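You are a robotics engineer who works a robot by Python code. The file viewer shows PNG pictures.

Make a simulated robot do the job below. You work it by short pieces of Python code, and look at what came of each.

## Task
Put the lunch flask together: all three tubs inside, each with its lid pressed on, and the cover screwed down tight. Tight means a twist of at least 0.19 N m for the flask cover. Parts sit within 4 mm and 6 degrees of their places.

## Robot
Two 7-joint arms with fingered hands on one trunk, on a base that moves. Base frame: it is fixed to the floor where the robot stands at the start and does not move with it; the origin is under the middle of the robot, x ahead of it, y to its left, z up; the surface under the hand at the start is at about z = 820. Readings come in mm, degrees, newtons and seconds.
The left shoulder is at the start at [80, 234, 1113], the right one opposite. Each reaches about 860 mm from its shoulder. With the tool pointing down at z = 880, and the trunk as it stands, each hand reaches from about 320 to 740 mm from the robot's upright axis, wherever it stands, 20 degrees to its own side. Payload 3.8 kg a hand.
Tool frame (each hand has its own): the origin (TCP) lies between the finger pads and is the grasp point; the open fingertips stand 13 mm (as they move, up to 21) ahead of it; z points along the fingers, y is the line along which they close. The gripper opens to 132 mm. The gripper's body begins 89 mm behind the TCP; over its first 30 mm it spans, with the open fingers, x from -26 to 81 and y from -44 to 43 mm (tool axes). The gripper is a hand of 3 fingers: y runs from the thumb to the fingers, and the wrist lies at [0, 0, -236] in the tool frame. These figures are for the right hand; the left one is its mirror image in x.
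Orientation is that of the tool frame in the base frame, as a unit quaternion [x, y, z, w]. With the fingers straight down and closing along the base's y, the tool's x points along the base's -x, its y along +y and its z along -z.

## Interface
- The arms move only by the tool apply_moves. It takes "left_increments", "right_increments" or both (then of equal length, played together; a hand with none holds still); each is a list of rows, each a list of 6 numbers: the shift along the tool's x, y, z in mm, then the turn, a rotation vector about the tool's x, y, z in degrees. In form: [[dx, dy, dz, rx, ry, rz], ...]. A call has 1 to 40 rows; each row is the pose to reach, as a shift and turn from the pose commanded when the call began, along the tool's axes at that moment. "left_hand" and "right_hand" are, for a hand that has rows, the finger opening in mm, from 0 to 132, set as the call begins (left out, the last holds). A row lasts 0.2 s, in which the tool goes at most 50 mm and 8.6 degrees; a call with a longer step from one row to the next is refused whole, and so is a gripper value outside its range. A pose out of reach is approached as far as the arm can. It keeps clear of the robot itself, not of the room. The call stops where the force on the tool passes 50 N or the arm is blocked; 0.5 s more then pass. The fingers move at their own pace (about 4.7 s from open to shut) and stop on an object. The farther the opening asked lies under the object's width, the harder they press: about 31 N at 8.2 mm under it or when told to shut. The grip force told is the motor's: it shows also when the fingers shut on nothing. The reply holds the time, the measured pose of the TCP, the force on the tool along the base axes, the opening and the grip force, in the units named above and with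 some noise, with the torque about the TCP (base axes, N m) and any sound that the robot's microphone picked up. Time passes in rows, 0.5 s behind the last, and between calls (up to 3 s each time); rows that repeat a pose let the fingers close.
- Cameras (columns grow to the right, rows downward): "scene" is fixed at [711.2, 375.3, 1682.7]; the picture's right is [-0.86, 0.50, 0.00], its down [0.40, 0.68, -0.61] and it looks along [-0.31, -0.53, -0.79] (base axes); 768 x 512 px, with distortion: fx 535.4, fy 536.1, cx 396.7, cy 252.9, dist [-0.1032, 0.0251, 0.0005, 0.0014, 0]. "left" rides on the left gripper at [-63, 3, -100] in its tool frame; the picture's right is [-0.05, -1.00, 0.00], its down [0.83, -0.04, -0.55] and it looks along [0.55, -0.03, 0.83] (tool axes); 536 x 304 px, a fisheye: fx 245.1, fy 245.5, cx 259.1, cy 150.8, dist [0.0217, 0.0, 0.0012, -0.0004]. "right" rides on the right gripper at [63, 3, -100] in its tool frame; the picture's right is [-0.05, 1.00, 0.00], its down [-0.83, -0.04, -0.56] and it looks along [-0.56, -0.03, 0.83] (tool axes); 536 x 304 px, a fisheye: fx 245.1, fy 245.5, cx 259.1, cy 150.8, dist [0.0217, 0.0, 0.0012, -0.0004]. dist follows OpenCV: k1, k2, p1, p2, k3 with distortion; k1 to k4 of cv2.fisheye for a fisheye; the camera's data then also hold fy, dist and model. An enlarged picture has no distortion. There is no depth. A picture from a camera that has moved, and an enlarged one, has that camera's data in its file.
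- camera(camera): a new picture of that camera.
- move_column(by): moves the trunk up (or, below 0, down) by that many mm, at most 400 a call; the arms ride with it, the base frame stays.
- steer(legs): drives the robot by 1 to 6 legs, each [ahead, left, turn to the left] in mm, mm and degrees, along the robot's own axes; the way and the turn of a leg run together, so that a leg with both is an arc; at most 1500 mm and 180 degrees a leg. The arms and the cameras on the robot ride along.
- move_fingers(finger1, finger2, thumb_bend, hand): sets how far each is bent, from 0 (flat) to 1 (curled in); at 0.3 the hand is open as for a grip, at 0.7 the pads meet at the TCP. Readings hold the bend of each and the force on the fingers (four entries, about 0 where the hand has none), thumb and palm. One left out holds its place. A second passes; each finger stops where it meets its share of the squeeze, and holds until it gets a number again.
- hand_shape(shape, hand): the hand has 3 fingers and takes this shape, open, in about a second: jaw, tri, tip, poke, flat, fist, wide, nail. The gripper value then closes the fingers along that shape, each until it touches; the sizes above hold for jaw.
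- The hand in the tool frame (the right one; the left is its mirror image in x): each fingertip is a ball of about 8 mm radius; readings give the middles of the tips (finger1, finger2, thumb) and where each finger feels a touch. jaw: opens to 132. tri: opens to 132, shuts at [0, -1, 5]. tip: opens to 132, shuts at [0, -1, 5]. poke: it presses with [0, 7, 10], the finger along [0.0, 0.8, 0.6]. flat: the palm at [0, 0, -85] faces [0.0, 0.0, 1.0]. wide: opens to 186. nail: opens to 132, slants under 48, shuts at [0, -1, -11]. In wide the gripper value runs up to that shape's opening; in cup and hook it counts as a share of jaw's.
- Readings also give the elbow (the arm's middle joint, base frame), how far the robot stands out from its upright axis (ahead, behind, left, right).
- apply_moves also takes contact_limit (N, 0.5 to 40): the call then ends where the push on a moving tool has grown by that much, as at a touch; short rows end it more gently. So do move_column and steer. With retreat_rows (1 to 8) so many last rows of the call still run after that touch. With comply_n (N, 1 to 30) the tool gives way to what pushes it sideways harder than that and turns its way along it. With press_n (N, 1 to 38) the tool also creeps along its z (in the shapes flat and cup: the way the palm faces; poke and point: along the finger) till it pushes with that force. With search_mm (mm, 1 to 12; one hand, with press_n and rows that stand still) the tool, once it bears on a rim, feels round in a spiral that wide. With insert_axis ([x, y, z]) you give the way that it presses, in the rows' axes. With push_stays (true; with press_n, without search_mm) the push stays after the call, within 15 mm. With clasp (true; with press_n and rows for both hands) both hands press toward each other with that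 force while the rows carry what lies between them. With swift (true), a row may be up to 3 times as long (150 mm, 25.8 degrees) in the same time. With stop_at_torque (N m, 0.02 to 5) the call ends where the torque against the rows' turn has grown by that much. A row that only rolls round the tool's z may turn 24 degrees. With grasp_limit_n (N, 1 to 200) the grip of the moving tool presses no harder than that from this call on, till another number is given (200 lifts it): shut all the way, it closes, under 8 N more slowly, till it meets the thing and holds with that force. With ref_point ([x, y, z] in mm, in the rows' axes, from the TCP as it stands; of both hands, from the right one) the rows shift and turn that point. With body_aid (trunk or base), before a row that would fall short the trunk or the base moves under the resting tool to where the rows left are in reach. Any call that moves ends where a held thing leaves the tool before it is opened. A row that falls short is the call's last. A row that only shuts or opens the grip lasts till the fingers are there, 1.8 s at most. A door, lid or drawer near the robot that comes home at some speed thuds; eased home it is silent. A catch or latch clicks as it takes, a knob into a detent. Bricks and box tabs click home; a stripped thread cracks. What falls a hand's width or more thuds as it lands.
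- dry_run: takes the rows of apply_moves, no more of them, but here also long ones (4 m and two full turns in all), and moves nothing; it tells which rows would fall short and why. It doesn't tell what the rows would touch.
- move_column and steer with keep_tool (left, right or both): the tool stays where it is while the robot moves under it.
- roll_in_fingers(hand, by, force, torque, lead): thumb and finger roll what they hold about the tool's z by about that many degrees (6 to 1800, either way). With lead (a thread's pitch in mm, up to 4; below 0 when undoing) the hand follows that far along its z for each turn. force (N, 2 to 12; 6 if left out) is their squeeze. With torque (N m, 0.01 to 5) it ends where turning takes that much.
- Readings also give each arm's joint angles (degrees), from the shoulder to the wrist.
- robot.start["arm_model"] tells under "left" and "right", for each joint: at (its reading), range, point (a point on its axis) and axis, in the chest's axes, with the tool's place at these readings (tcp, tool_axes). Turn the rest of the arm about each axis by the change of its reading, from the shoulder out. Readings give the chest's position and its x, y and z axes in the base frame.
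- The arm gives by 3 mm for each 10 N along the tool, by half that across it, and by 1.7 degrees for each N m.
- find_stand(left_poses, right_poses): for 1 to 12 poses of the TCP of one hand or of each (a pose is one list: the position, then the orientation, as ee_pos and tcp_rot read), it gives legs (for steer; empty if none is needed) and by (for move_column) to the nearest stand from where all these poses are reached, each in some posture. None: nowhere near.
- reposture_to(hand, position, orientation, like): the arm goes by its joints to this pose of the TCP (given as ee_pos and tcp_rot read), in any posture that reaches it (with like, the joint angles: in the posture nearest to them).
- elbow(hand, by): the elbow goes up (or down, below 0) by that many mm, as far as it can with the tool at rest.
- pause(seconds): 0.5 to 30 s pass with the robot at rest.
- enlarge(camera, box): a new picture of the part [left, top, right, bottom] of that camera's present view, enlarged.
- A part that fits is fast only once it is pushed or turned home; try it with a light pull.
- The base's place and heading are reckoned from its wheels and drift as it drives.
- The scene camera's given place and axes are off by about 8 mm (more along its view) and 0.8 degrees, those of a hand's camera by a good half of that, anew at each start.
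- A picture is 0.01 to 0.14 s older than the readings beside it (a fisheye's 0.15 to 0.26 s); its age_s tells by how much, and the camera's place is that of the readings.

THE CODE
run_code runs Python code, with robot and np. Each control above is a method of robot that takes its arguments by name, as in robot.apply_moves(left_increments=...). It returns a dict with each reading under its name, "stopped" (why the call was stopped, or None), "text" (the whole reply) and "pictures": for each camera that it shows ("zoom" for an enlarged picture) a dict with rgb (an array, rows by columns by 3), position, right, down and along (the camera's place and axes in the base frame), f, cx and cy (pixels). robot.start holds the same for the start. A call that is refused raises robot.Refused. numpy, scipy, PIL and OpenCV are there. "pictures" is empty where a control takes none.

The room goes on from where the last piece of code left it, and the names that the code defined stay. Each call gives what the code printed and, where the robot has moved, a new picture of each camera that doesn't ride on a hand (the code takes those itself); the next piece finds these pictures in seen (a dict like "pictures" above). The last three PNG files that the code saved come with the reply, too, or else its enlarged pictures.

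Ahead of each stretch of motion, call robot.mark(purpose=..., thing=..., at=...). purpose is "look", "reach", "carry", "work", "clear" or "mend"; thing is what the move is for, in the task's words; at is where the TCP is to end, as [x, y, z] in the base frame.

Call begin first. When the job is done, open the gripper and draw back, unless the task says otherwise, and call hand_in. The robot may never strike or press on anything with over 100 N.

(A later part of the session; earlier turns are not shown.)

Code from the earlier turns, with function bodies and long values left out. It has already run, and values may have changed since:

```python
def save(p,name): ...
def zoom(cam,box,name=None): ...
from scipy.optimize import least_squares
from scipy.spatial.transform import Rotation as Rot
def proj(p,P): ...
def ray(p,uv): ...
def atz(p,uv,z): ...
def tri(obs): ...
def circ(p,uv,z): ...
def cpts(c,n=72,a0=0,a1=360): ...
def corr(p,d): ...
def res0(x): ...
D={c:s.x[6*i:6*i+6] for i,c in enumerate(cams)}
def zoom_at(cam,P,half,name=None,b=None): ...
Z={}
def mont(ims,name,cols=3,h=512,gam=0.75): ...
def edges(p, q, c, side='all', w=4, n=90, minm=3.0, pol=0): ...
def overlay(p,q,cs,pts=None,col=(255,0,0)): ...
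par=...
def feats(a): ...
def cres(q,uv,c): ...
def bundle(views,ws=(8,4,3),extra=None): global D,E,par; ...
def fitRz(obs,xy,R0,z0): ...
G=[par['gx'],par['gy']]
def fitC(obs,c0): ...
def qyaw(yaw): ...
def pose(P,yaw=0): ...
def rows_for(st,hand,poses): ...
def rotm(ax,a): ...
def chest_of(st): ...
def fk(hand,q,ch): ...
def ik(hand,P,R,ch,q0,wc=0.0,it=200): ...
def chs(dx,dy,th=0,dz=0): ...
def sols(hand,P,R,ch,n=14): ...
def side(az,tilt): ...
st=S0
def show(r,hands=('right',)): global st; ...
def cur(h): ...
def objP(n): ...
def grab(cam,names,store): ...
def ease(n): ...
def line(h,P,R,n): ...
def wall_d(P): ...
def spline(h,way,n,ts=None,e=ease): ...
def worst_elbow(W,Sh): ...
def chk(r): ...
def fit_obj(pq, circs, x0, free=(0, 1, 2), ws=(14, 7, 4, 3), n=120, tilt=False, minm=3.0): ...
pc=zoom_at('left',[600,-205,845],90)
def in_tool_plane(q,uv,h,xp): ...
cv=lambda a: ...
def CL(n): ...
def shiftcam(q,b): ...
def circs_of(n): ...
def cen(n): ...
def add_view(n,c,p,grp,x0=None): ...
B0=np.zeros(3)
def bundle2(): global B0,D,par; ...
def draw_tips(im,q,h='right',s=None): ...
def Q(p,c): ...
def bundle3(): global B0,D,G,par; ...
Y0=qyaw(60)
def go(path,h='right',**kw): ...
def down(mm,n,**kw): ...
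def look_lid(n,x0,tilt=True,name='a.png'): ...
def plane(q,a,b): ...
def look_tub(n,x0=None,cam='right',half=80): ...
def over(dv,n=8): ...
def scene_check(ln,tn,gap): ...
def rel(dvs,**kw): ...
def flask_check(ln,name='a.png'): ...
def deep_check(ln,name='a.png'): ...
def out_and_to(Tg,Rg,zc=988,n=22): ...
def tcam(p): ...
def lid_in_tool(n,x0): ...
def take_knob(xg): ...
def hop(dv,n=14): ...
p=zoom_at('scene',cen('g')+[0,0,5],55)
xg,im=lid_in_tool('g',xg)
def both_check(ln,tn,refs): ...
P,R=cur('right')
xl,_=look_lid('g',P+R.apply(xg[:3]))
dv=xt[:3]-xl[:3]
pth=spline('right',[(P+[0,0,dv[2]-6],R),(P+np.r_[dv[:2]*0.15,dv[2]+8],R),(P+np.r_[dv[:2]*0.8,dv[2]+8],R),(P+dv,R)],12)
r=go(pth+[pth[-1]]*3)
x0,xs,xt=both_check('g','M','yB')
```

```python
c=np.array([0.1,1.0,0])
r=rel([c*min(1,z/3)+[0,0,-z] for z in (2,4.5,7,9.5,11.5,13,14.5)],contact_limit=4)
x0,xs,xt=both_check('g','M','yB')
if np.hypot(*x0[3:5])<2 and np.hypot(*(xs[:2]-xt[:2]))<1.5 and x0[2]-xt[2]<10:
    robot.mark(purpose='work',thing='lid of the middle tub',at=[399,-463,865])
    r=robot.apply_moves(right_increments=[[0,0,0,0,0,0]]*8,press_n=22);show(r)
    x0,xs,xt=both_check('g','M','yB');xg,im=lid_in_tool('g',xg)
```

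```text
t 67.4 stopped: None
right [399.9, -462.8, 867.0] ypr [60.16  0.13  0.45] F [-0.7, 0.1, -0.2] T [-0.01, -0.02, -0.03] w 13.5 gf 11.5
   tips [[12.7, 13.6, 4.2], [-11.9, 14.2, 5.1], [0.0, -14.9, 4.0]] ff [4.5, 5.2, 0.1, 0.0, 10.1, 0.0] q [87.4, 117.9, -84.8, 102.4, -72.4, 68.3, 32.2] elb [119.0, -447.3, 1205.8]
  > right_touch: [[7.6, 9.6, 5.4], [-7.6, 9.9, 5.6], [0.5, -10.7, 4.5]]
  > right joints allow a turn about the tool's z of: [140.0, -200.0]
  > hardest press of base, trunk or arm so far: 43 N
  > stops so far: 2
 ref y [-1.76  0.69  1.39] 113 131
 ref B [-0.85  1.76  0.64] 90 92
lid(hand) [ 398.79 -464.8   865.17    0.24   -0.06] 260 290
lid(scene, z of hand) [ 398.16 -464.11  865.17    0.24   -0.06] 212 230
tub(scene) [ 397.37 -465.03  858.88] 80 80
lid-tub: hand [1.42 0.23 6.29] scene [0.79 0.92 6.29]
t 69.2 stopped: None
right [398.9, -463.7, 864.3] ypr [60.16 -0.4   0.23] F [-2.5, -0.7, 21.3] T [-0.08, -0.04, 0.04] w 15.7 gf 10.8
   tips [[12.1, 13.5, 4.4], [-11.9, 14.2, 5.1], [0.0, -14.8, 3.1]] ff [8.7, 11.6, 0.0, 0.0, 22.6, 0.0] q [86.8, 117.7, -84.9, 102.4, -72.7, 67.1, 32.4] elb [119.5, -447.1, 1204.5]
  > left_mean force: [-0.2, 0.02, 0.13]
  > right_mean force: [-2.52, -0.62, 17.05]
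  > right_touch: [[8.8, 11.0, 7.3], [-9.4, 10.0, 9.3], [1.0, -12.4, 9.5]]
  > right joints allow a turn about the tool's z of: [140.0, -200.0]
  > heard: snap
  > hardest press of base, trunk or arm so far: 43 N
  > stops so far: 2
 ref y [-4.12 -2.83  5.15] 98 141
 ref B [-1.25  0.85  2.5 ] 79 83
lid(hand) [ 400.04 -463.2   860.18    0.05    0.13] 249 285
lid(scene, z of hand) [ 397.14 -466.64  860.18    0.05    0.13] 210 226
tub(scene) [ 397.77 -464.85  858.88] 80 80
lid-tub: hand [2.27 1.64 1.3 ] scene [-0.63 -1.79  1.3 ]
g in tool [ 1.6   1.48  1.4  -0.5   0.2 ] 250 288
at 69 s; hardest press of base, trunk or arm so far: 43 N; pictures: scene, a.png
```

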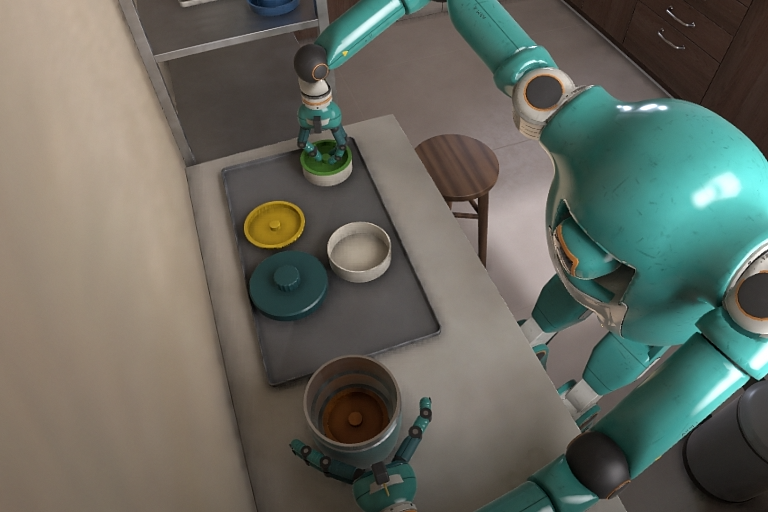

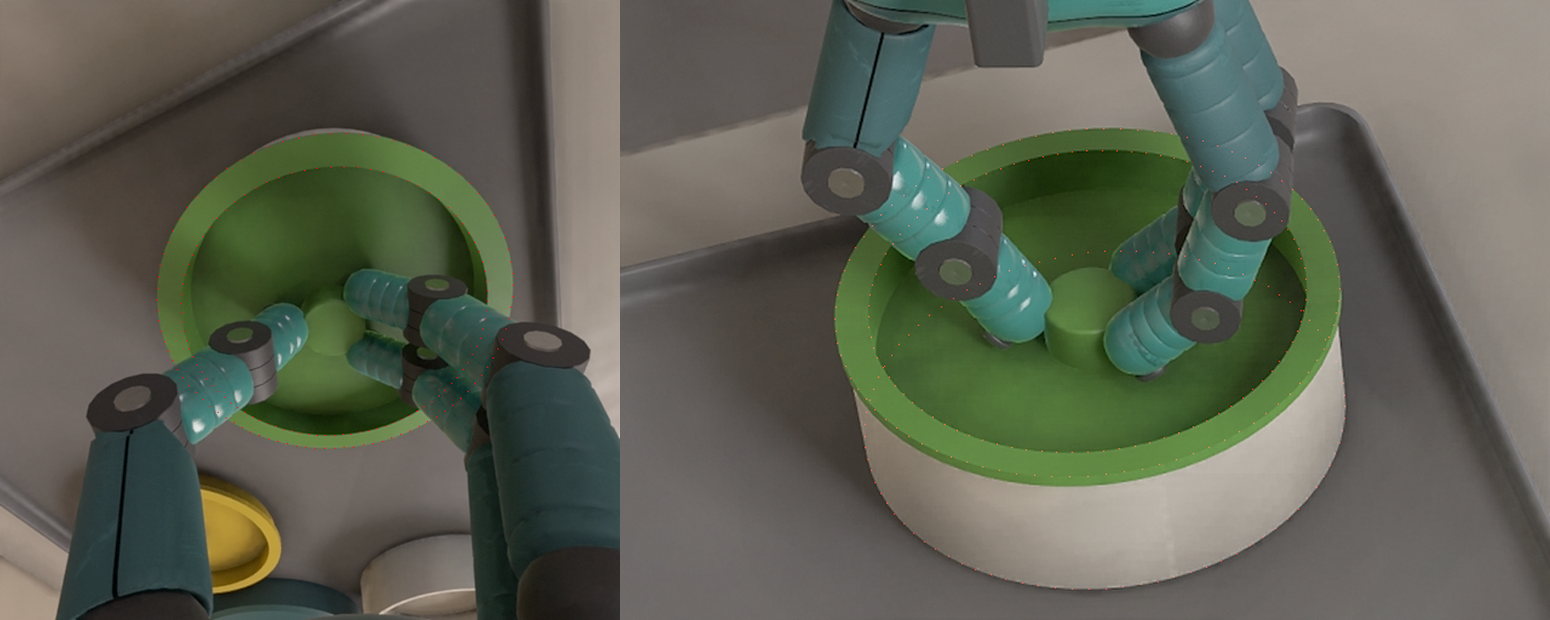

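```python
robot.mark(purpose='carry',thing='middle tub with its lid',at=[623,97,910])
r=rel([[0,0,z] for z in (3,6,9,13,19,27,35)]);chk(r)
xg,im=lid_in_tool('g',xg);P,R=cur('right')
p=zoom_at('scene',P-[0,0,30],90);mont([im,p],'a.png',2,h=560)
```

```text
t 71.0 stopped: None
right [398.3, -463.5, 889.7] ypr [60.16 -0.18  0.37] F [0.3, 0.5, -1.3] T [0.01, -0.02, -0.01] w 14.2 gf 11.4
   tips [[12.2, 14.1, 5.7], [-11.9, 14.2, 5.1], [-0.2, -15.6, 3.7]] ff [4.2, 5.4, 0.0, 0.0, 10.6, 0.0] q [87.7, 119.2, -81.8, 102.3, -71.5, 71.7, 31.9] elb [112.7, -448.1, 1210.8]
  > right_touch: [[7.0, 9.9, 4.6], [-7.9, 9.9, 4.7], [0.1, -10.1, 5.4]]
  > right joints allow a turn about the tool's z of: [140.0, -200.0]
  > hardest press of base, trunk or arm so far: 43 N
  > stops so far: 2
g in tool [ 1.54  0.93  1.85 -1.08  0.27] 267 286
at 71 s; hardest press of base, trunk or arm so far: 43 N; pictures: scene, a.png
```

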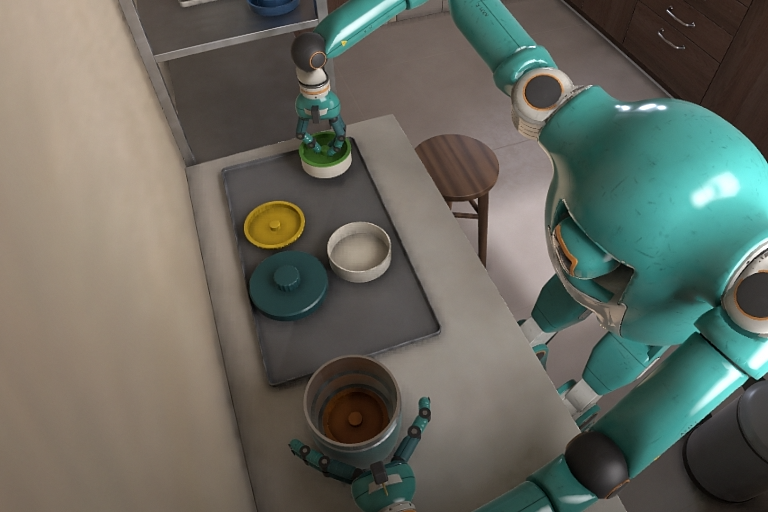

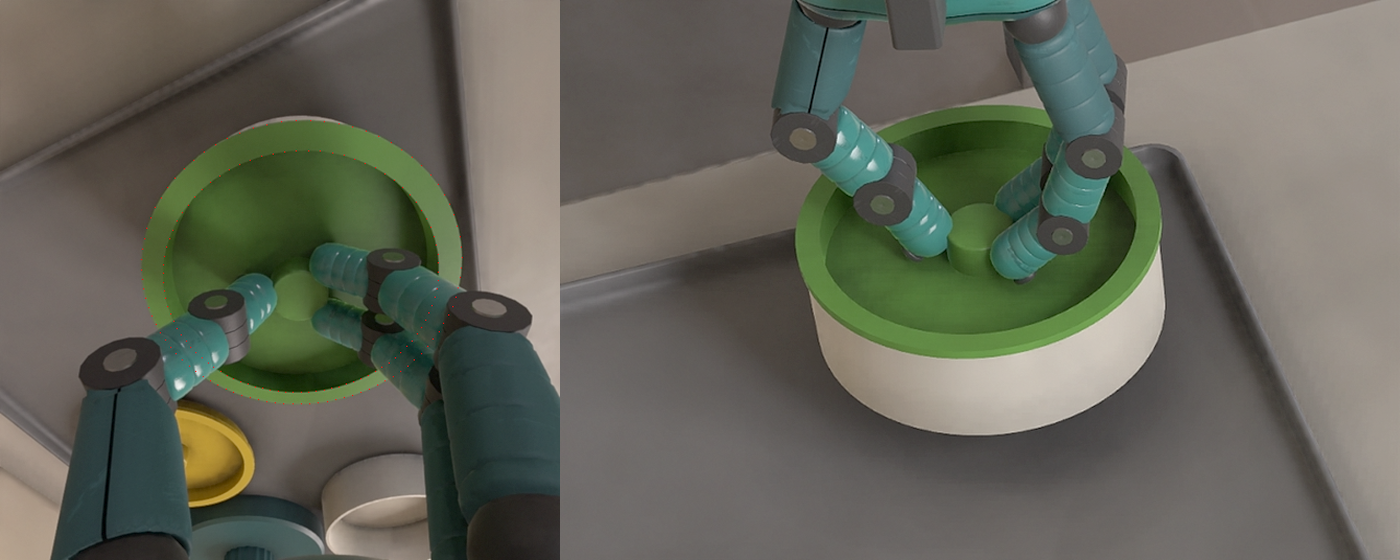

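```python
FT=np.array([620.6,96.3])
def level_R(xg,yaw=60): return qyaw(yaw)*Rot.from_rotvec(np.radians([xg[3],xg[4],0])).inv()
P,R=cur('right');R1=level_R(xg);Tg=np.r_[FT-R1.apply(xg[:3])[:2],1004]
pth=spline('right',[([425,-400,935],R),([570,-40,1008],R1),(Tg,R1)],24)
rows=rows_for(st,'right',pth);dr=robot.dry_run(right_increments=rows)['text'];print(dr);assert 'every row' in dr
r=go(pth+[pth[-1]]*3);chk(r)
xh,xf,xs,xfs=flask_check('g');xg,im=lid_in_tool('g',xg)
```

```text
every row is in reach
right fingertips at the last pose, as now bent (base frame): [[605.0, 94.0, 998.0], [617.0, 115.0, 998.0], [636.0, 90.0, 999.0]]
t 76.6 stopped: None
right [623.4, 98.0, 1003.8] ypr [60.1  -1.1  -0.29] F [0.9, 0.6, -1.1] T [0.02, -0.05, 0.0] w 14.1 gf 10.7
   tips [[12.2, 14.1, 5.7], [-11.9, 14.2, 5.1], [-0.2, -15.6, 3.7]] ff [4.9, 5.5, 0.0, 0.0, 10.7, 0.0] q [123.4, 29.1, -71.5, 55.8, -84.0, 99.8, 84.3] elb [428.3, -122.6, 1184.1]
  > left_mean force: [-0.11, -0.22, 0.14]
  > right_mean force: [-0.1, -0.07, -1.28]
  > right_touch: [[6.5, 10.6, 4.9], [-8.1, 10.0, 4.7], [-0.4, -9.4, 4.8]]
  > right joints allow a turn about the tool's z of: [90.0, -250.0]
  > hardest press of base, trunk or arm so far: 43 N
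  > stops so far: 2
hand: lid [ 622.46   97.6  1001.56   -0.34   -0.69] 253 285
hand: flask [621.79  96.69 950.39] 90 115  lid-flask [ 0.68  0.91 51.17]
scene: flask [622.09  97.96 949.52] 111 128 lid-flask [ 0.75  1.1  51.17] 115 161
g in tool [ 1.49  1.08  2.01 -0.39  0.14] 256 286
at 77 s; hardest press of base, trunk or arm so far: 43 N; pictures: scene, a.png
```

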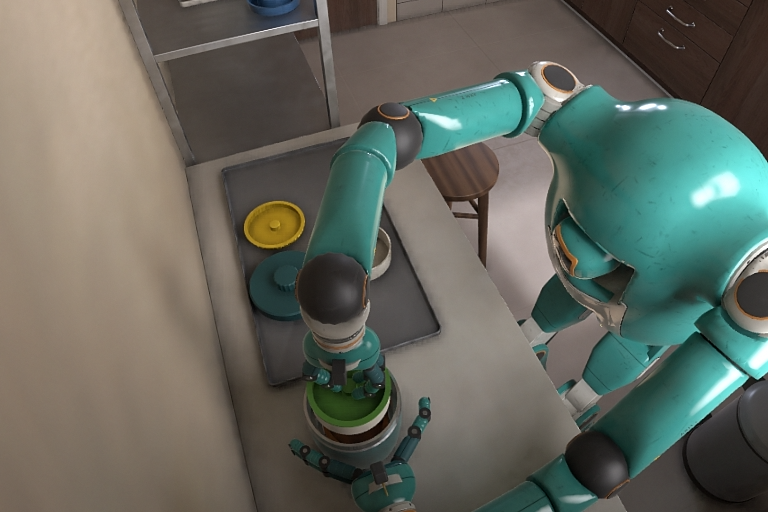

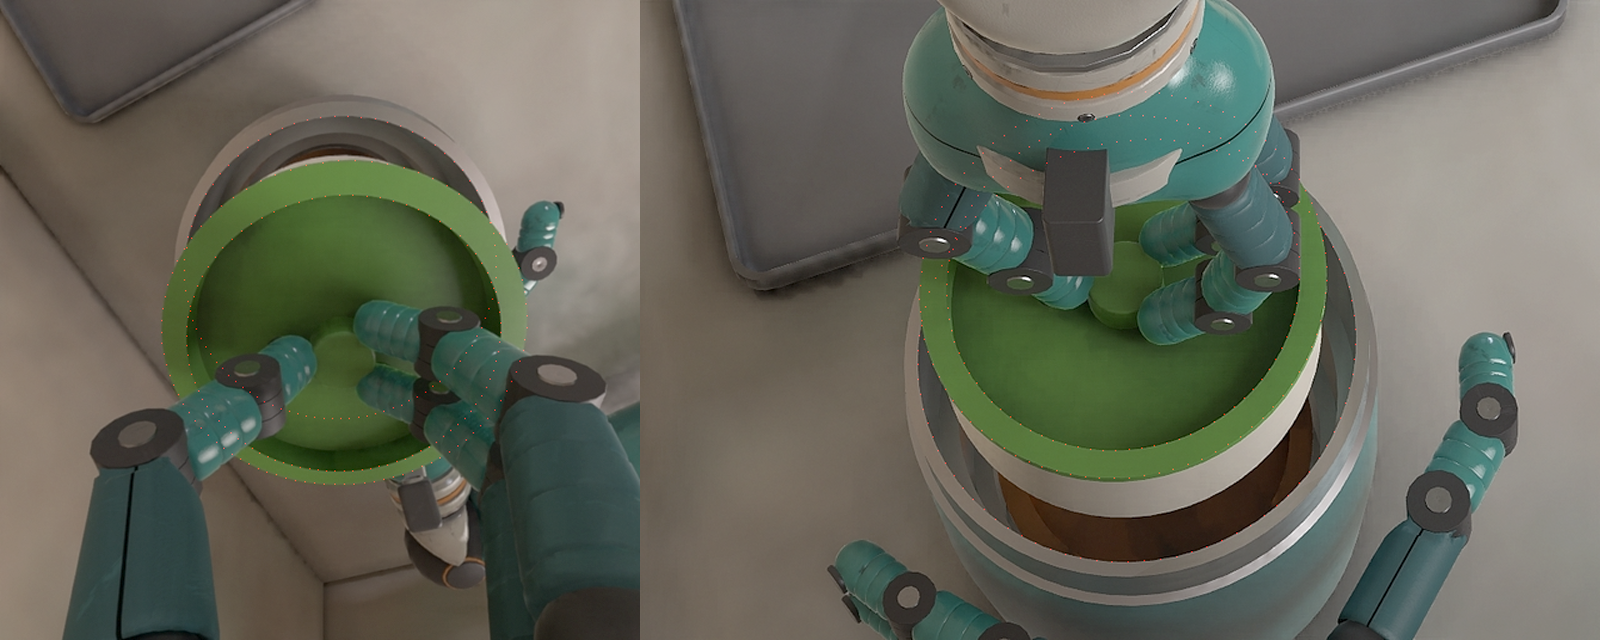

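```python
P,R=cur('right');R1=Rot.from_rotvec(np.radians([0.3,0.6,0]))*R
pth=spline('right',[(P+[-0.5,-1.0,-25],R1),(P+[-0.5,-1.0,-48],R1)],6)
r=go(pth+[pth[-1]]*1);chk(r)
xh,xf=deep_check('g');e=xh[:3]-xf[:3]
assert np.hypot(*e[:2])<2.5
c=np.r_[-e[:2]*0.7,0];left_=e[2]+42.5
zs=list(np.linspace(0,left_-5,10)[1:])+list(left_-5+2*np.arange(1,7))
r=rel([c*min(1,z/10)+[0,0,-z] for z in zs],contact_limit=4)
xh,xf=deep_check('g')
```

```text
t 78.2 stopped: None
right [622.0, 98.5, 954.7] ypr [60.16 -0.24  0.27] F [0.5, 0.3, -0.8] T [-0.02, 0.03, 0.01] w 14.1 gf 11.2
   tips [[12.2, 14.1, 5.7], [-11.9, 14.2, 5.1], [-0.2, -15.6, 3.7]] ff [4.9, 5.4, 0.1, 0.0, 10.7, 0.0] q [118.7, 29.6, -72.6, 59.3, -85.3, 95.8, 85.6] elb [430.4, -131.1, 1157.8]
  > right_touch: [[7.8, 10.5, 5.6], [-7.9, 9.9, 4.7], [1.0, -9.0, 5.7]]
  > right joints allow a turn about the tool's z of: [90.0, -250.0]
  > hardest press of base, trunk or arm so far: 43 N
  > stops so far: 2
hand: lid [620.49  96.21 952.52   0.02   0.27] 270 291
hand: flask [620.89  96.59 948.19] 192 204  lid-flask [-0.4  -0.38  4.33]
scene: flask [622.06  97.97 949.52] 122 141 lid-flask [-0.14  0.44  4.33] 103 170
t 81.3 stopped: stopped in row 13 (right hand): the force on the tool changed by as much as was asked; the commanded pose now lies on the row's line, as far along as the tool got
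right [623.7, 96.4, 908.8] ypr [60.16 -0.3   0.17] F [0.7, 0.3, 1.1] T [-0.02, -0.04, -0.02] w 14.2 gf 10.9
   tips [[12.2, 14.1, 5.7], [-11.9, 14.2, 5.1], [-0.2, -15.6, 3.7]] ff [5.0, 5.8, 0.1, 0.1, 11.7, 0.0] q [114.8, 29.1, -74.1, 60.7, -87.4, 91.8, 86.3] elb [433.5, -135.1, 1132.7]
  > right_touch: [[7.8, 9.8, 4.9], [-7.9, 9.9, 5.9], [0.4, -10.7, 4.9]]
  > right joints allow a turn about the tool's z of: [80.0, -250.0]
  > hardest press of base, trunk or arm so far: 43 N
  > stops so far: 2
  > stopped in row 13 (right hand): the force on the tool changed by as much as was asked; the commanded pose now lies on the row's line, as far along as the tool got
hand: lid [620.31  95.84 907.66   0.1    0.1 ] 230 265
hand: flask [619.88  95.85 951.85] 167 169  lid-flask [  0.43  -0.01 -44.19]
scene: flask [622.06  97.98 949.52] 139 141 lid-flask [  0.44  -0.01 -44.19] 98 150
at 81 s; hardest press of base, trunk or arm so far: 43 N; pictures: scene, a.png
```

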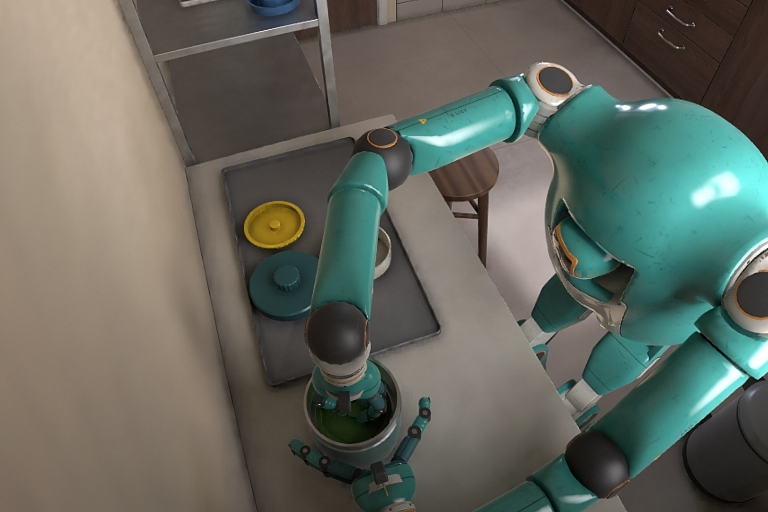

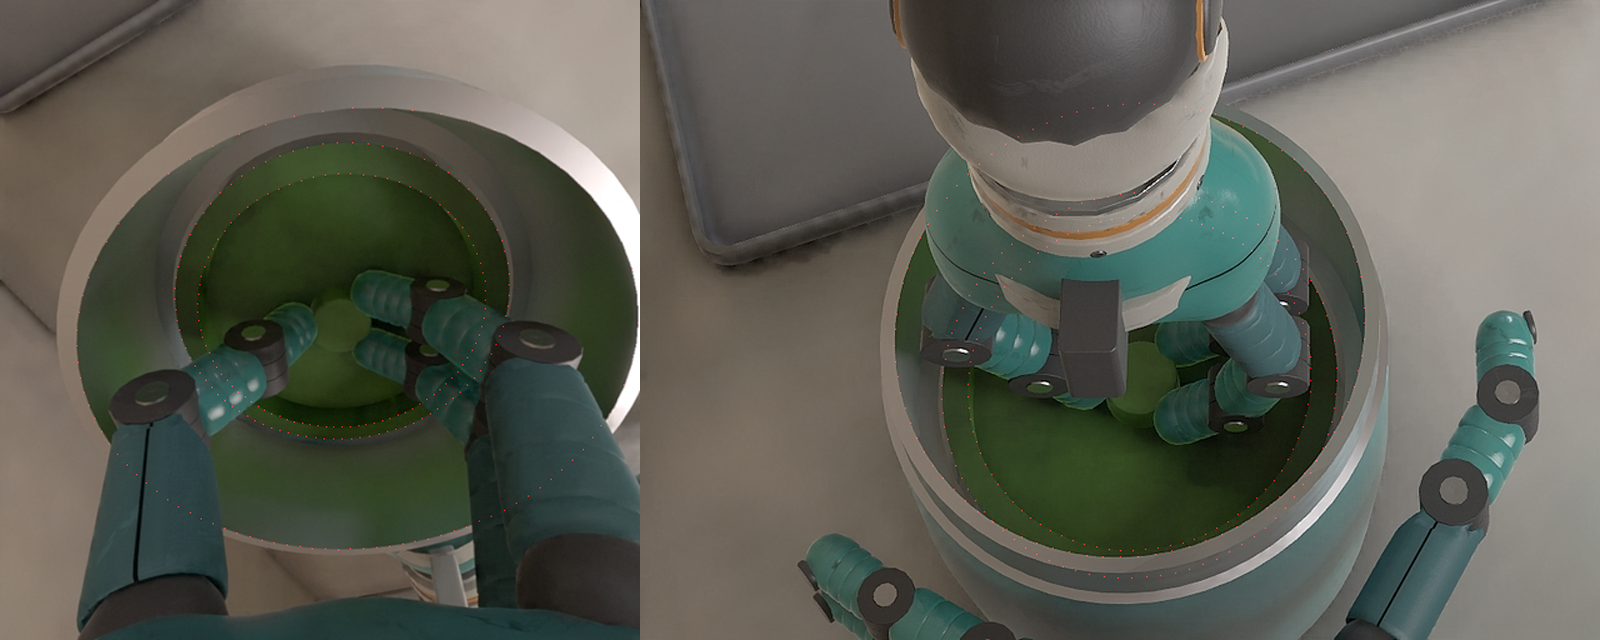

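```python
P,R=cur('right')
robot.mark(purpose='clear',thing='middle tub with its lid',at=[float(P[0]),float(P[1]),985])
r=robot.apply_moves(right_increments=[[0,0,0,0,0,0]],right_hand=28);show(r);chk(r)
assert r['right_gripper_width']>22
Tg=np.r_[cen('y')[:2]+[0.5,0.8],858]
pth=out_and_to(Tg,Y0,n=20)
robot.mark(purpose='reach',thing='lid of the big tub',at=[571,-363,841])
r=go(pth+[pth[-1]]*3);chk(r)
xg,im=lid_in_tool('y',[0,0,19]);p=zoom_at('scene',cen('F')-[0,0,30],95);mont([im,p],'a.png',2,h=600)
```

```text
t 82.6 stopped: None
right [623.7, 96.4, 909.1] ypr [60.16 -0.24  0.27] F [0.1, -0.6, 1.9] T [-0.02, 0.03, 0.02] w 29.5 gf 0.1
   tips [[12.0, 22.1, 4.4], [-11.8, 21.8, 5.3], [0.0, -24.5, 3.5]] ff [0.3, 0.2, 0.1, 0.0, 0.2, 0.0] q [114.8, 29.1, -74.1, 60.7, -87.3, 91.8, 86.2] elb [433.5, -135.1, 1132.7]
  > left_mean force: [-0.23, 0.17, 0.18]
  > right_mean force: [-0.08, -0.2, 0.56]
  > right_touch: [[16.5, 20.8, 14.4], [-7.7, 22.0, 13.8], -]
  > right joints allow a turn about the tool's z of: [80.0, -250.0]
  > hardest press of base, trunk or arm so far: 43 N
  > stops so far: 2
t 87.3 stopped: None
right [569.8, -361.5, 858.5] ypr [60.   -0.21 -0.14] F [0.3, 0.7, 0.3] T [0.02, 0.0, 0.03] w 28.9 gf 0.1
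   tips [[12.0, 22.1, 4.4], [-11.8, 21.8, 5.3], [-0.3, -22.9, 3.6]] ff [0.1, 0.1, 0.0, 0.0, 0.1, 0.1] q [89.7, 85.9, -70.7, 81.0, -82.7, 81.7, 46.3] elb [280.2, -417.6, 1129.5]
  > left_mean force: [0.06, -0.09, -0.04]
  > right_mean force: [-0.38, -0.29, -0.14]
  > right joints allow a turn about the tool's z of: [120.0, -210.0]
  > hardest press of base, trunk or arm so far: 43 N
  > stops so far: 2
y in tool [-0.27 -0.5  19.55 -0.3  -0.17] 254 283
at 87 s; hardest press of base, trunk or arm so far: 43 N; pictures: scene, a.png
```

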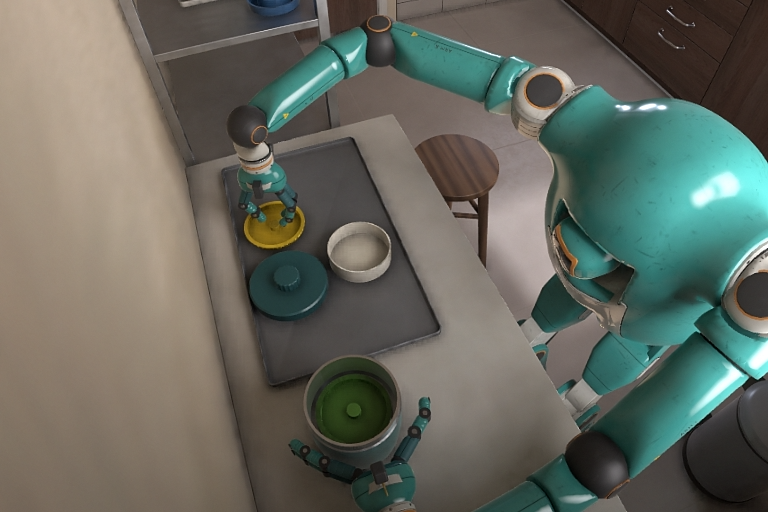

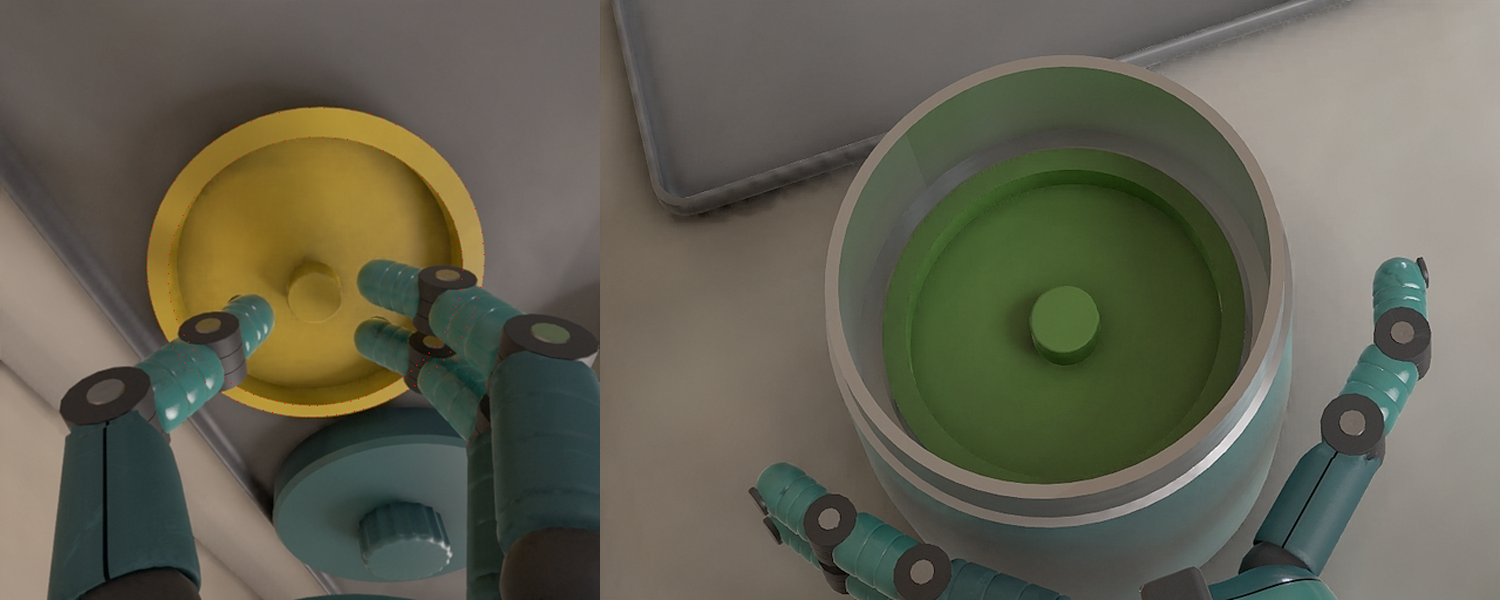

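```python
cx,cy=xg[0]-0.4,(xg[1]-0.4)*0.7;zt=xg[2]-2.3
zs=list(np.linspace(0,zt-2,5)[1:])+list(zt-2+np.arange(1,7)*1.2)
r=robot.apply_moves(right_increments=[[float(cx*min(1,z/6)),float(cy*min(1,z/6)),float(z),0,0,0] for z in zs],contact_limit=3);show(r)
r=robot.apply_moves(right_increments=[[0,0,0,0,0,0]]*2,press_n=7);show(r)
xg,im=lid_in_tool('y',[0.3,0.6,2.3])
if abs(xg[0])<2.5 and abs(xg[1]-0.5)<2.5 and xg[2]<3:
    r=robot.apply_moves(right_increments=[[0,0,0,0,0,0]]*4,right_hand=0,grasp_limit_n=11,press_n=7);show(r)
    xg,im=lid_in_tool('y',xg)
p=zoom_at('scene',cen('y'),75);xy_,ni,nt,ims=fit_obj([(p,Q(p,'scene'))],circs_of('y'),cen('y'),free=(0,1),n=180);print(xy_,ni,nt)
mont([im,ims[0]],'a.png',2,h=600)
```

```text
t 89.7 stopped: stopped in row 9 (right hand): the force on the tool changed by as much as was asked; the commanded pose now lies on the row's line, as far along as the tool got
right [570.1, -360.4, 841.1] ypr [60.   -0.21 -0.14] F [-0.6, -0.3, 0.3] T [0.01, 0.0, -0.01] w 28.9 gf 0.1
   tips [[12.0, 22.1, 4.4], [-11.8, 21.8, 5.3], [-0.3, -22.9, 3.6]] ff [0.3, 0.3, 0.0, 0.0, 0.0, 0.0] q [88.1, 84.9, -71.0, 80.5, -83.3, 79.8, 46.3] elb [280.8, -417.2, 1123.8]
  > right_touch: [-, [-11.1, 20.7, 14.0], -]
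  > right joints allow a turn about the tool's z of: [120.0, -210.0]
  > hardest press of base, trunk or arm so far: 43 N
  > stops so far: 2
  > stopped in row 9 (right hand): the force on the tool changed by as much as was asked; the commanded pose now lies on the row's line, as far along as the tool got
t 90.2 stopped: None
right [570.0, -360.3, 841.0] ypr [60.   -0.31 -0.08] F [-1.3, 0.0, 7.7] T [0.09, 0.11, 0.06] w 28.6 gf 0.0
   tips [[12.0, 22.1, 4.4], [-11.9, 20.5, 5.5], [-0.3, -22.9, 3.6]] ff [1.1, 5.8, 0.0, 0.0, 0.4, 0.0] q [88.0, 84.8, -70.9, 80.4, -83.2, 79.6, 46.2] elb [280.8, -417.2, 1123.8]
  > left_mean force: [-0.1, 0.1, -0.49]
  > right_mean force: [-0.18, -0.32, 4.19]
  > right_touch: [[12.3, 21.7, 14.0], [-10.7, 20.6, 14.2], [2.0, -25.9, 13.2]]
  > right joints allow a turn about the tool's z of: [120.0, -210.0]
  > hardest press of base, trunk or arm so far: 43 N
  > stops so far: 2
y in tool [ 1.07 -0.14  2.16 -0.33 -0.14] 278 296
t 92.2 stopped: None
right [571.3, -362.2, 840.7] ypr [60.1  -0.63 -0.17] F [1.9, -1.5, 6.5] T [-0.03, -0.05, 0.03] w 15.6 gf 11.1
   tips [[12.1, 14.9, 4.0], [-11.9, 15.0, 3.9], [0.3, -14.4, 3.5]] ff [4.3, 6.1, 0.1, 0.0, 13.9, 0.0] q [87.9, 84.9, -70.9, 80.5, -83.4, 79.2, 46.3] elb [280.8, -417.2, 1123.8]
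  > left_mean force: [0.01, 0.05, -0.17]
  > right_mean force: [1.23, -1.1, 5.98]
  > right_touch: [[7.2, 10.1, 6.2], [-7.7, 10.1, 8.5], [-0.1, -11.8, 6.2]]
  > right joints allow a turn about the tool's z of: [120.0, -210.0]
  > hardest press of base, trunk or arm so far: 43 N
  > stops so far: 2
y in tool [ 1.38  1.37  1.49 -0.71  0.02] 281 306
[ 570.29 -363.39  837.64    0.      0.  ] 202 214
at 92 s; hardest press of base, trunk or arm so far: 43 N; pictures: scene, a.png
```

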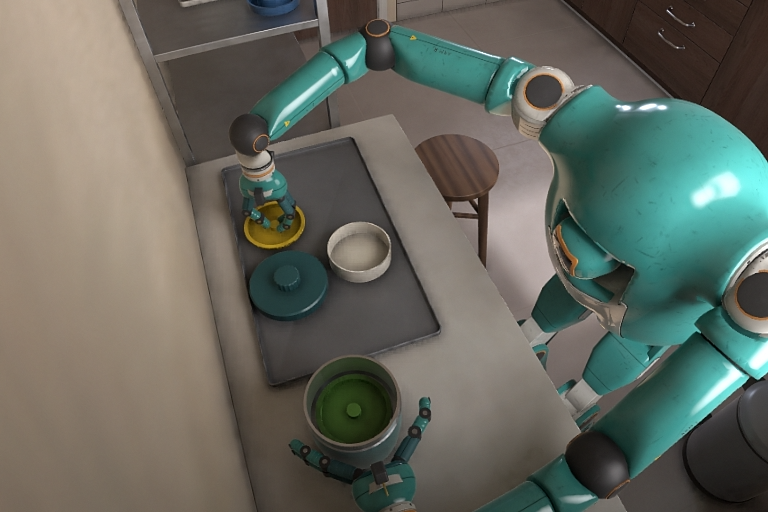

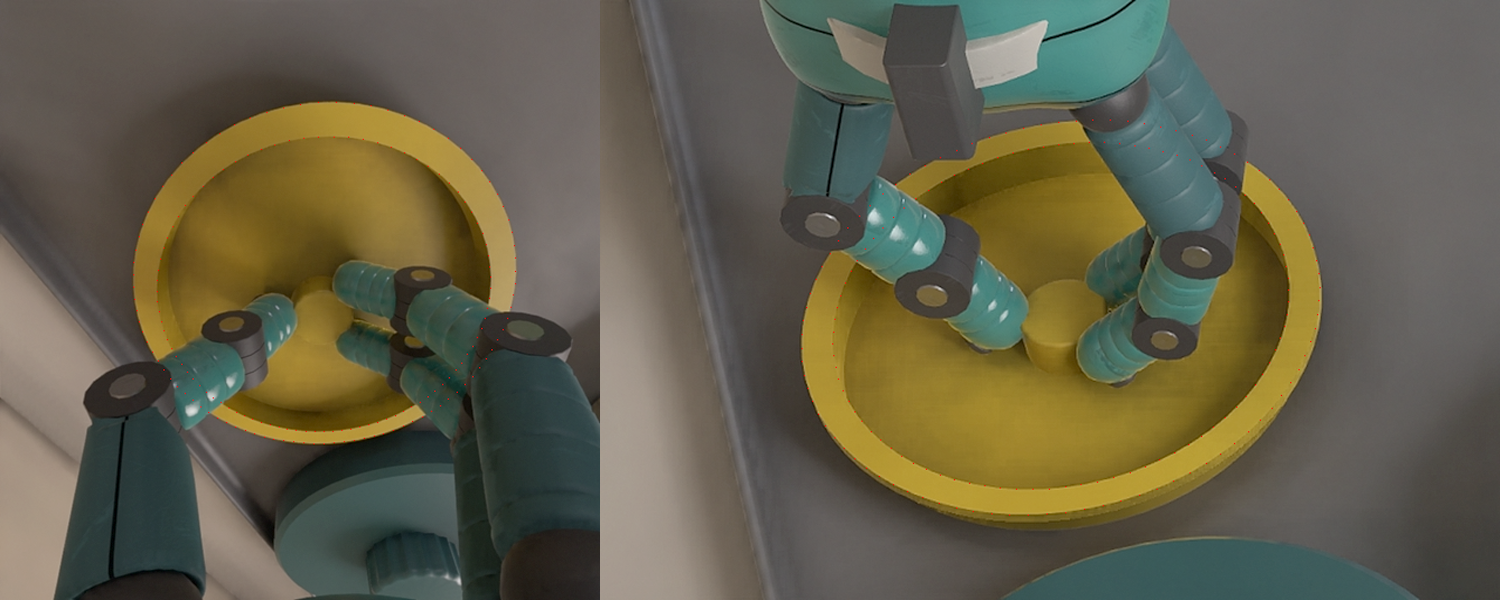

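```python
robot.mark(purpose='carry',thing='lid of the big tub',at=[454,-203,865])
P,R=cur('right');dv=np.r_[cen('B')[:2]-xy_[:2],par['Bz']-par['lz']+21];R1=level_R(xg)
def ease2(n):
    u=np.arange(1,n+1)/n;return 0.12*u+0.88*(0.5-0.5*np.cos(np.pi*u))
pth=spline('right',[(P+[0,0,30],R),(P+np.r_[dv[:2]*0.2,dv[2]+9],R),(P+np.r_[dv[:2]*0.85,dv[2]+8],R),(P+dv,R)],18,e=ease2)
print(np.array([p for p,_ in pth[:7]]).round())
r=go(pth+[pth[-1]]*2);chk(r)
x0,xs,xt=both_check('y','B','')
xg,im=lid_in_tool('y',xg)
```

```text
[[ 571. -362.  844.]
 [ 571. -362.  852.]
 [ 571. -362.  861.]
 [ 571. -362.  871.]
 [ 567. -357.  880.]
 [ 557. -343.  889.]
 [ 546. -328.  892.]]
t 96.3 stopped: None
right [454.4, -202.4, 880.9] ypr [60.1  -0.21 -0.14] F [0.3, 0.2, 0.5] T [-0.03, 0.01, 0.03] w 15.8 gf 10.7
   tips [[12.1, 14.9, 4.0], [-11.6, 15.1, 4.7], [0.3, -14.4, 3.5]] ff [3.8, 4.4, 0.0, 0.0, 9.2, 0.0] q [92.4, 90.5, -68.2, 122.5, -84.6, 82.1, 84.4] elb [258.9, -425.7, 1152.4]
  > left_mean force: [-0.02, 0.25, -0.16]
  > right_mean force: [-0.05, -0.09, -0.67]
  > right_touch: [[6.6, 10.3, 5.0], [-7.7, 11.4, 5.4], [-0.5, -9.2, 5.1]]
  > right joints allow a turn about the tool's z of: [80.0, -250.0]
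  > hardest press of base, trunk or arm so far: 43 N
  > stops so far: 2
lid(hand) [ 453.32 -203.18  879.16   -0.05    0.29] 268 300
lid(scene, z of hand) [ 452.91 -201.6   879.16   -0.05    0.29] 163 209
tub(scene) [ 452.81 -204.61  858.88] 73 73
lid-tub: hand [ 0.5   1.43 20.28] scene [ 0.1   3.01 20.28]
y in tool [ 1.37  1.5   1.63 -0.51  0.08] 266 298
at 96 s; hardest press of base, trunk or arm so far: 43 N; pictures: scene, a.png
```

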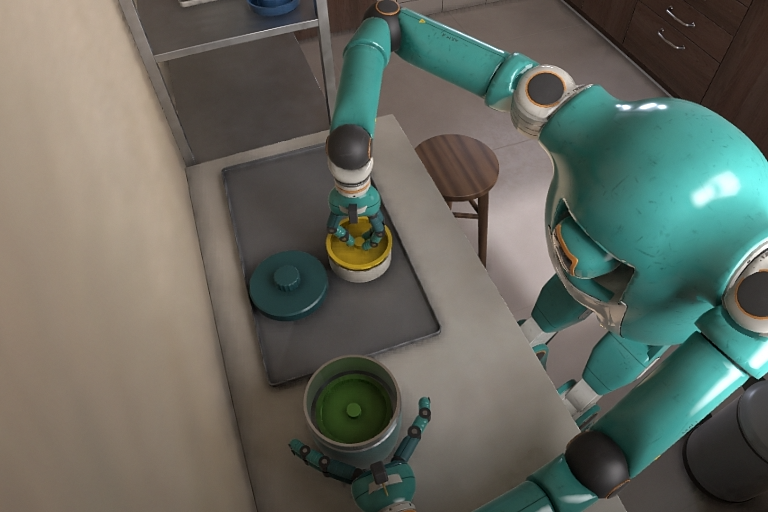

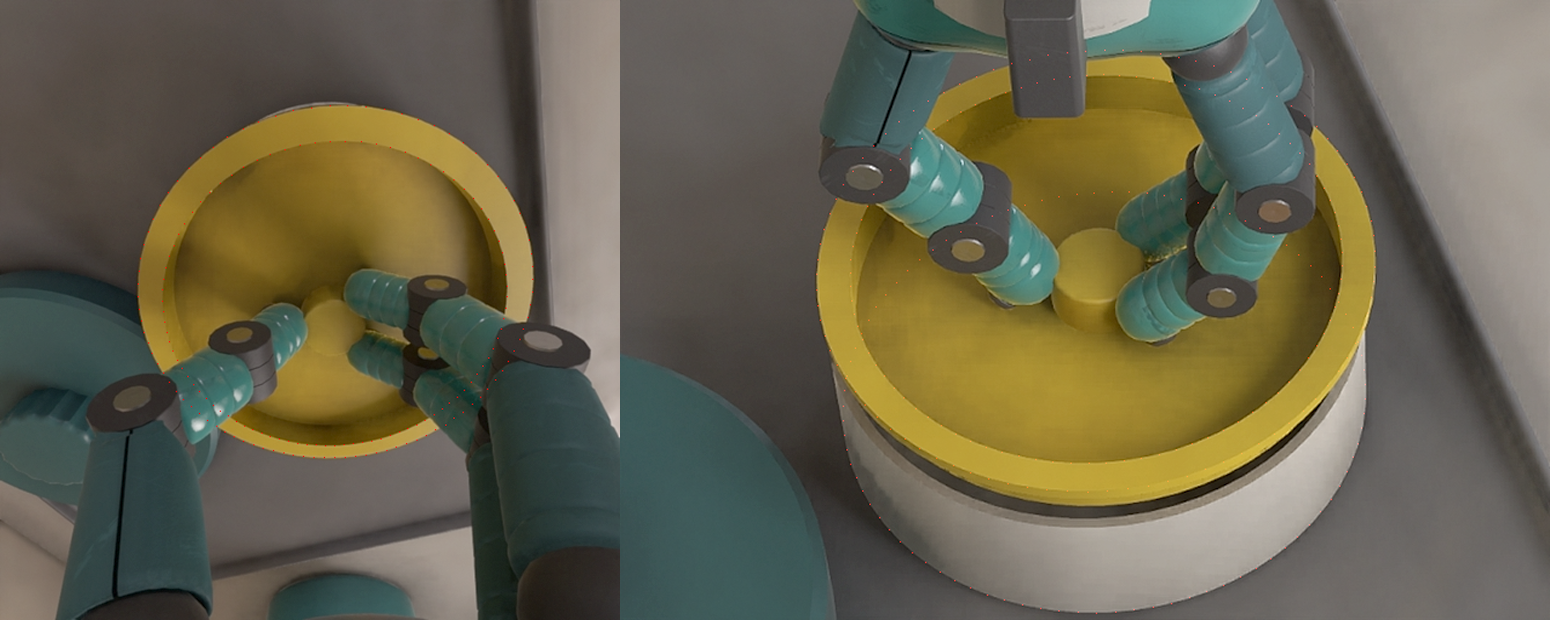

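```python
k=536/512
qc=Q(Z['c','scene'],'scene');qcr=shiftcam(corr(Z['c','right'],D['right']+G['r0']),B0);qcl=corr(pc,D['left']+G['l2'])
ct,_=fitC([(qc,[[175,290],[608,245],[370,438]]),(qcr,np.array([[46,265],[280,81],[455,220]])*k),(qcl,np.array([[275,375]])*k)],[605,-211,846,72]);print('top',ct,_)
ck,_=fitC([(qc,[[306,230],[385,164],[456,220],[380,287]]),(qcr,np.array([[187,290],[260,232],[328,280],[255,343]])*k),(qcl,np.array([[209,215],[342,215],[276,182],[276,251]])*k)],[605,-211,864,24]);print('knob',ck,_)
# edge fit of the cover's silhouette and base
cv_=dict(x=ct[0],y=ct[1],R=75.5,zt=ct[2]-2,zb=823)
V=[(Z['c','scene'],qc),(Z['c','right'],qcr),(pc,qcl)]
v=np.array(list(cv_.values()))
for w in (8,5,3):
    E=[(q,zi,edges(p,q,[v[0],v[1],v[zi],v[2]],sd,w,n=120)) for p,q in V for zi,sd in ((3,'far'),(4,'near'))]
    s=least_squares(lambda v:np.concatenate([cres(q,e,np.array([v[0],v[1],v[zi],v[2]])) for q,zi,e in E if len(e)]),v,loss='cauchy',f_scale=0.3);v=s.x
print('cover x,y,R,z shoulder,z bottom',v,np.median(np.abs(s.fun)));CV=v
pcv=zoom_at('right',[v[0],v[1],835],85)
x,ni,nt,ims=fit_obj([(pcv,Q(pcv,'right'))],[(v[3]-v[4],v[2],'far',0),(0,v[2],'near',0)],[v[0],v[1],v[4]+1],n=180,ws=(12,7,4,3));off=x[:3]-[v[0],v[1],v[4]];print('off',off,ni,nt)
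print('lid-tub by hand camera',x0[:3]+[0,0,1.5]-off-xt[:3])
mont([overlay(p,q,[[v[0],v[1],v[3],v[2]],[v[0],v[1],v[4],v[2]],ck,ct]) for p,q in V]+ims,'a.png',2,h=540)
```

```text
top [ 604.36 -210.69  845.74   72.41] 1.08
knob [ 605.1  -210.53  863.56   24.56] 0.71
cover x,y,R,z shoulder,z bottom [ 605.1  -210.98   75.27  841.96  822.52] 0.07009171692137062
off [-1.78  0.95  5.31] 64 94
lid-tub by hand camera [ 2.28  0.48 16.47]
at 96 s; hardest press of base, trunk or arm so far: 43 N; pictures: a.png
```

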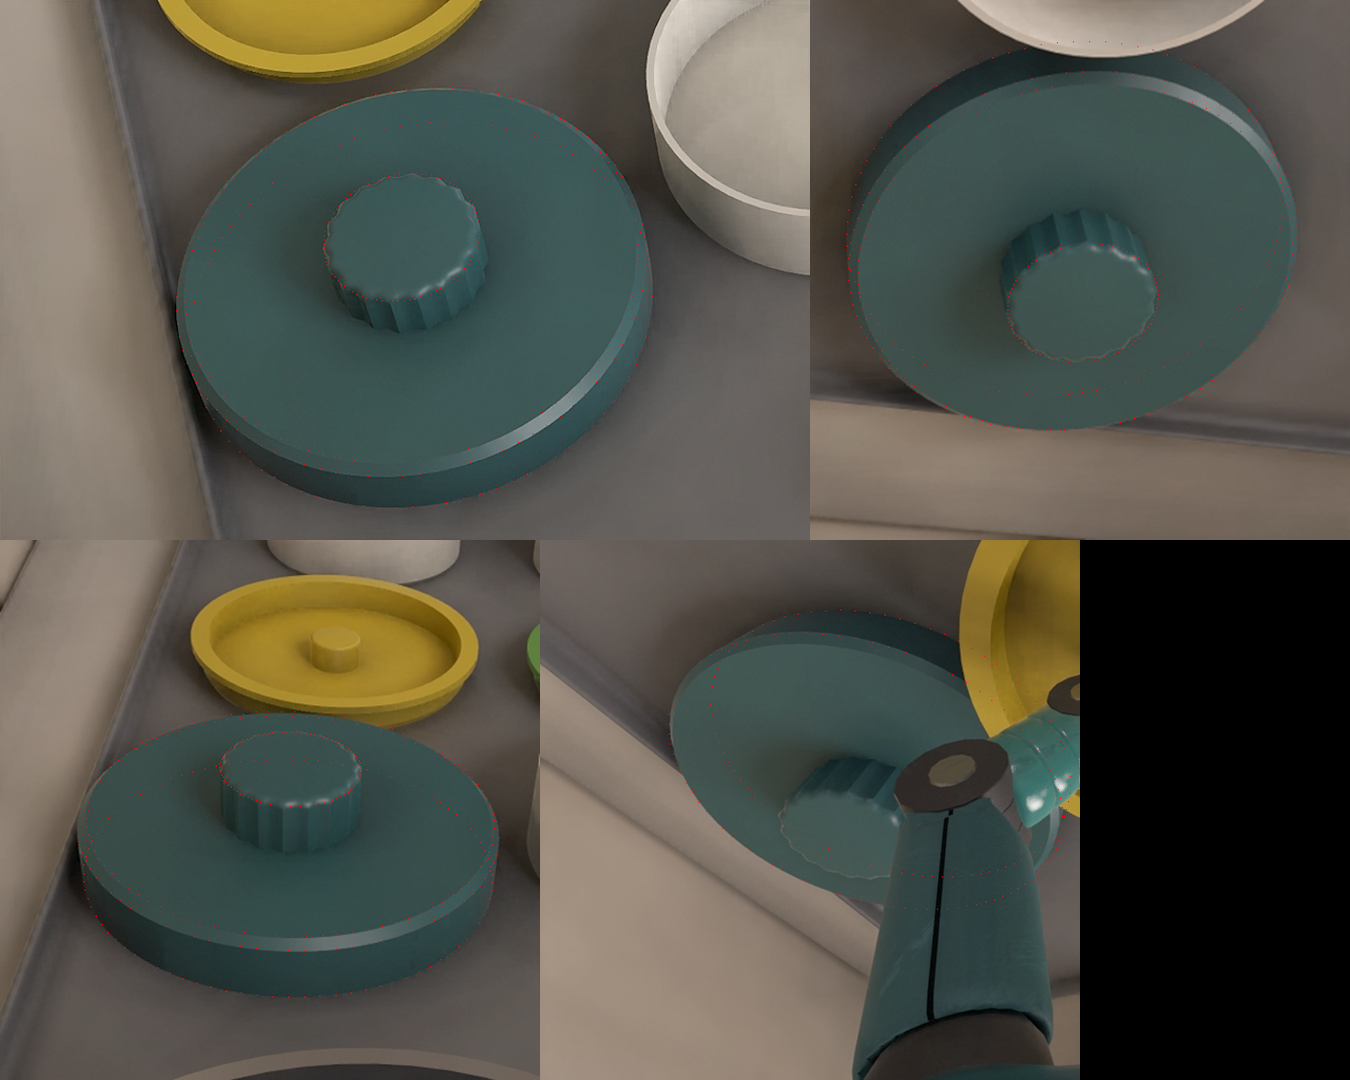

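```python
def arc_check(ln,tn,gap):
    ph=zoom('right',[110,0,410,270]);qh=Q(ph,'right');P,R=cur('right')
    xl,_,_,_=fit_obj([(ph,qh)],[(0,par[ln+'R'],'all',0),(0,par[ln+'r'],'all',1)],P+R.apply([1,1,2]),tilt=True,n=180,ws=(10,7,4,3))
    pa=zoom('right',[215,5,305,60]);qa=Q(pa,'right')
    mont([overlay(pa,qa,[[xl[0],xl[1],xl[2]-gap,par[tn+'R']],[xl[0],xl[1],xl[2],par[ln+'R']],[xl[0],xl[1],xl[2]-gap-34,par[tn+'R']]])],'b.png',1,h=1072)
    print('mm per px (shown)',(qa['position'][2]-xl[2]+gap)/qa['f']/2);return pa,qa,xl
pa,qa,xl=arc_check('y','B',18.7)
```

```text
mm per px (shown) 0.050635513556267775
at 96 s; hardest press of base, trunk or arm so far: 43 N; pictures: b.png
```

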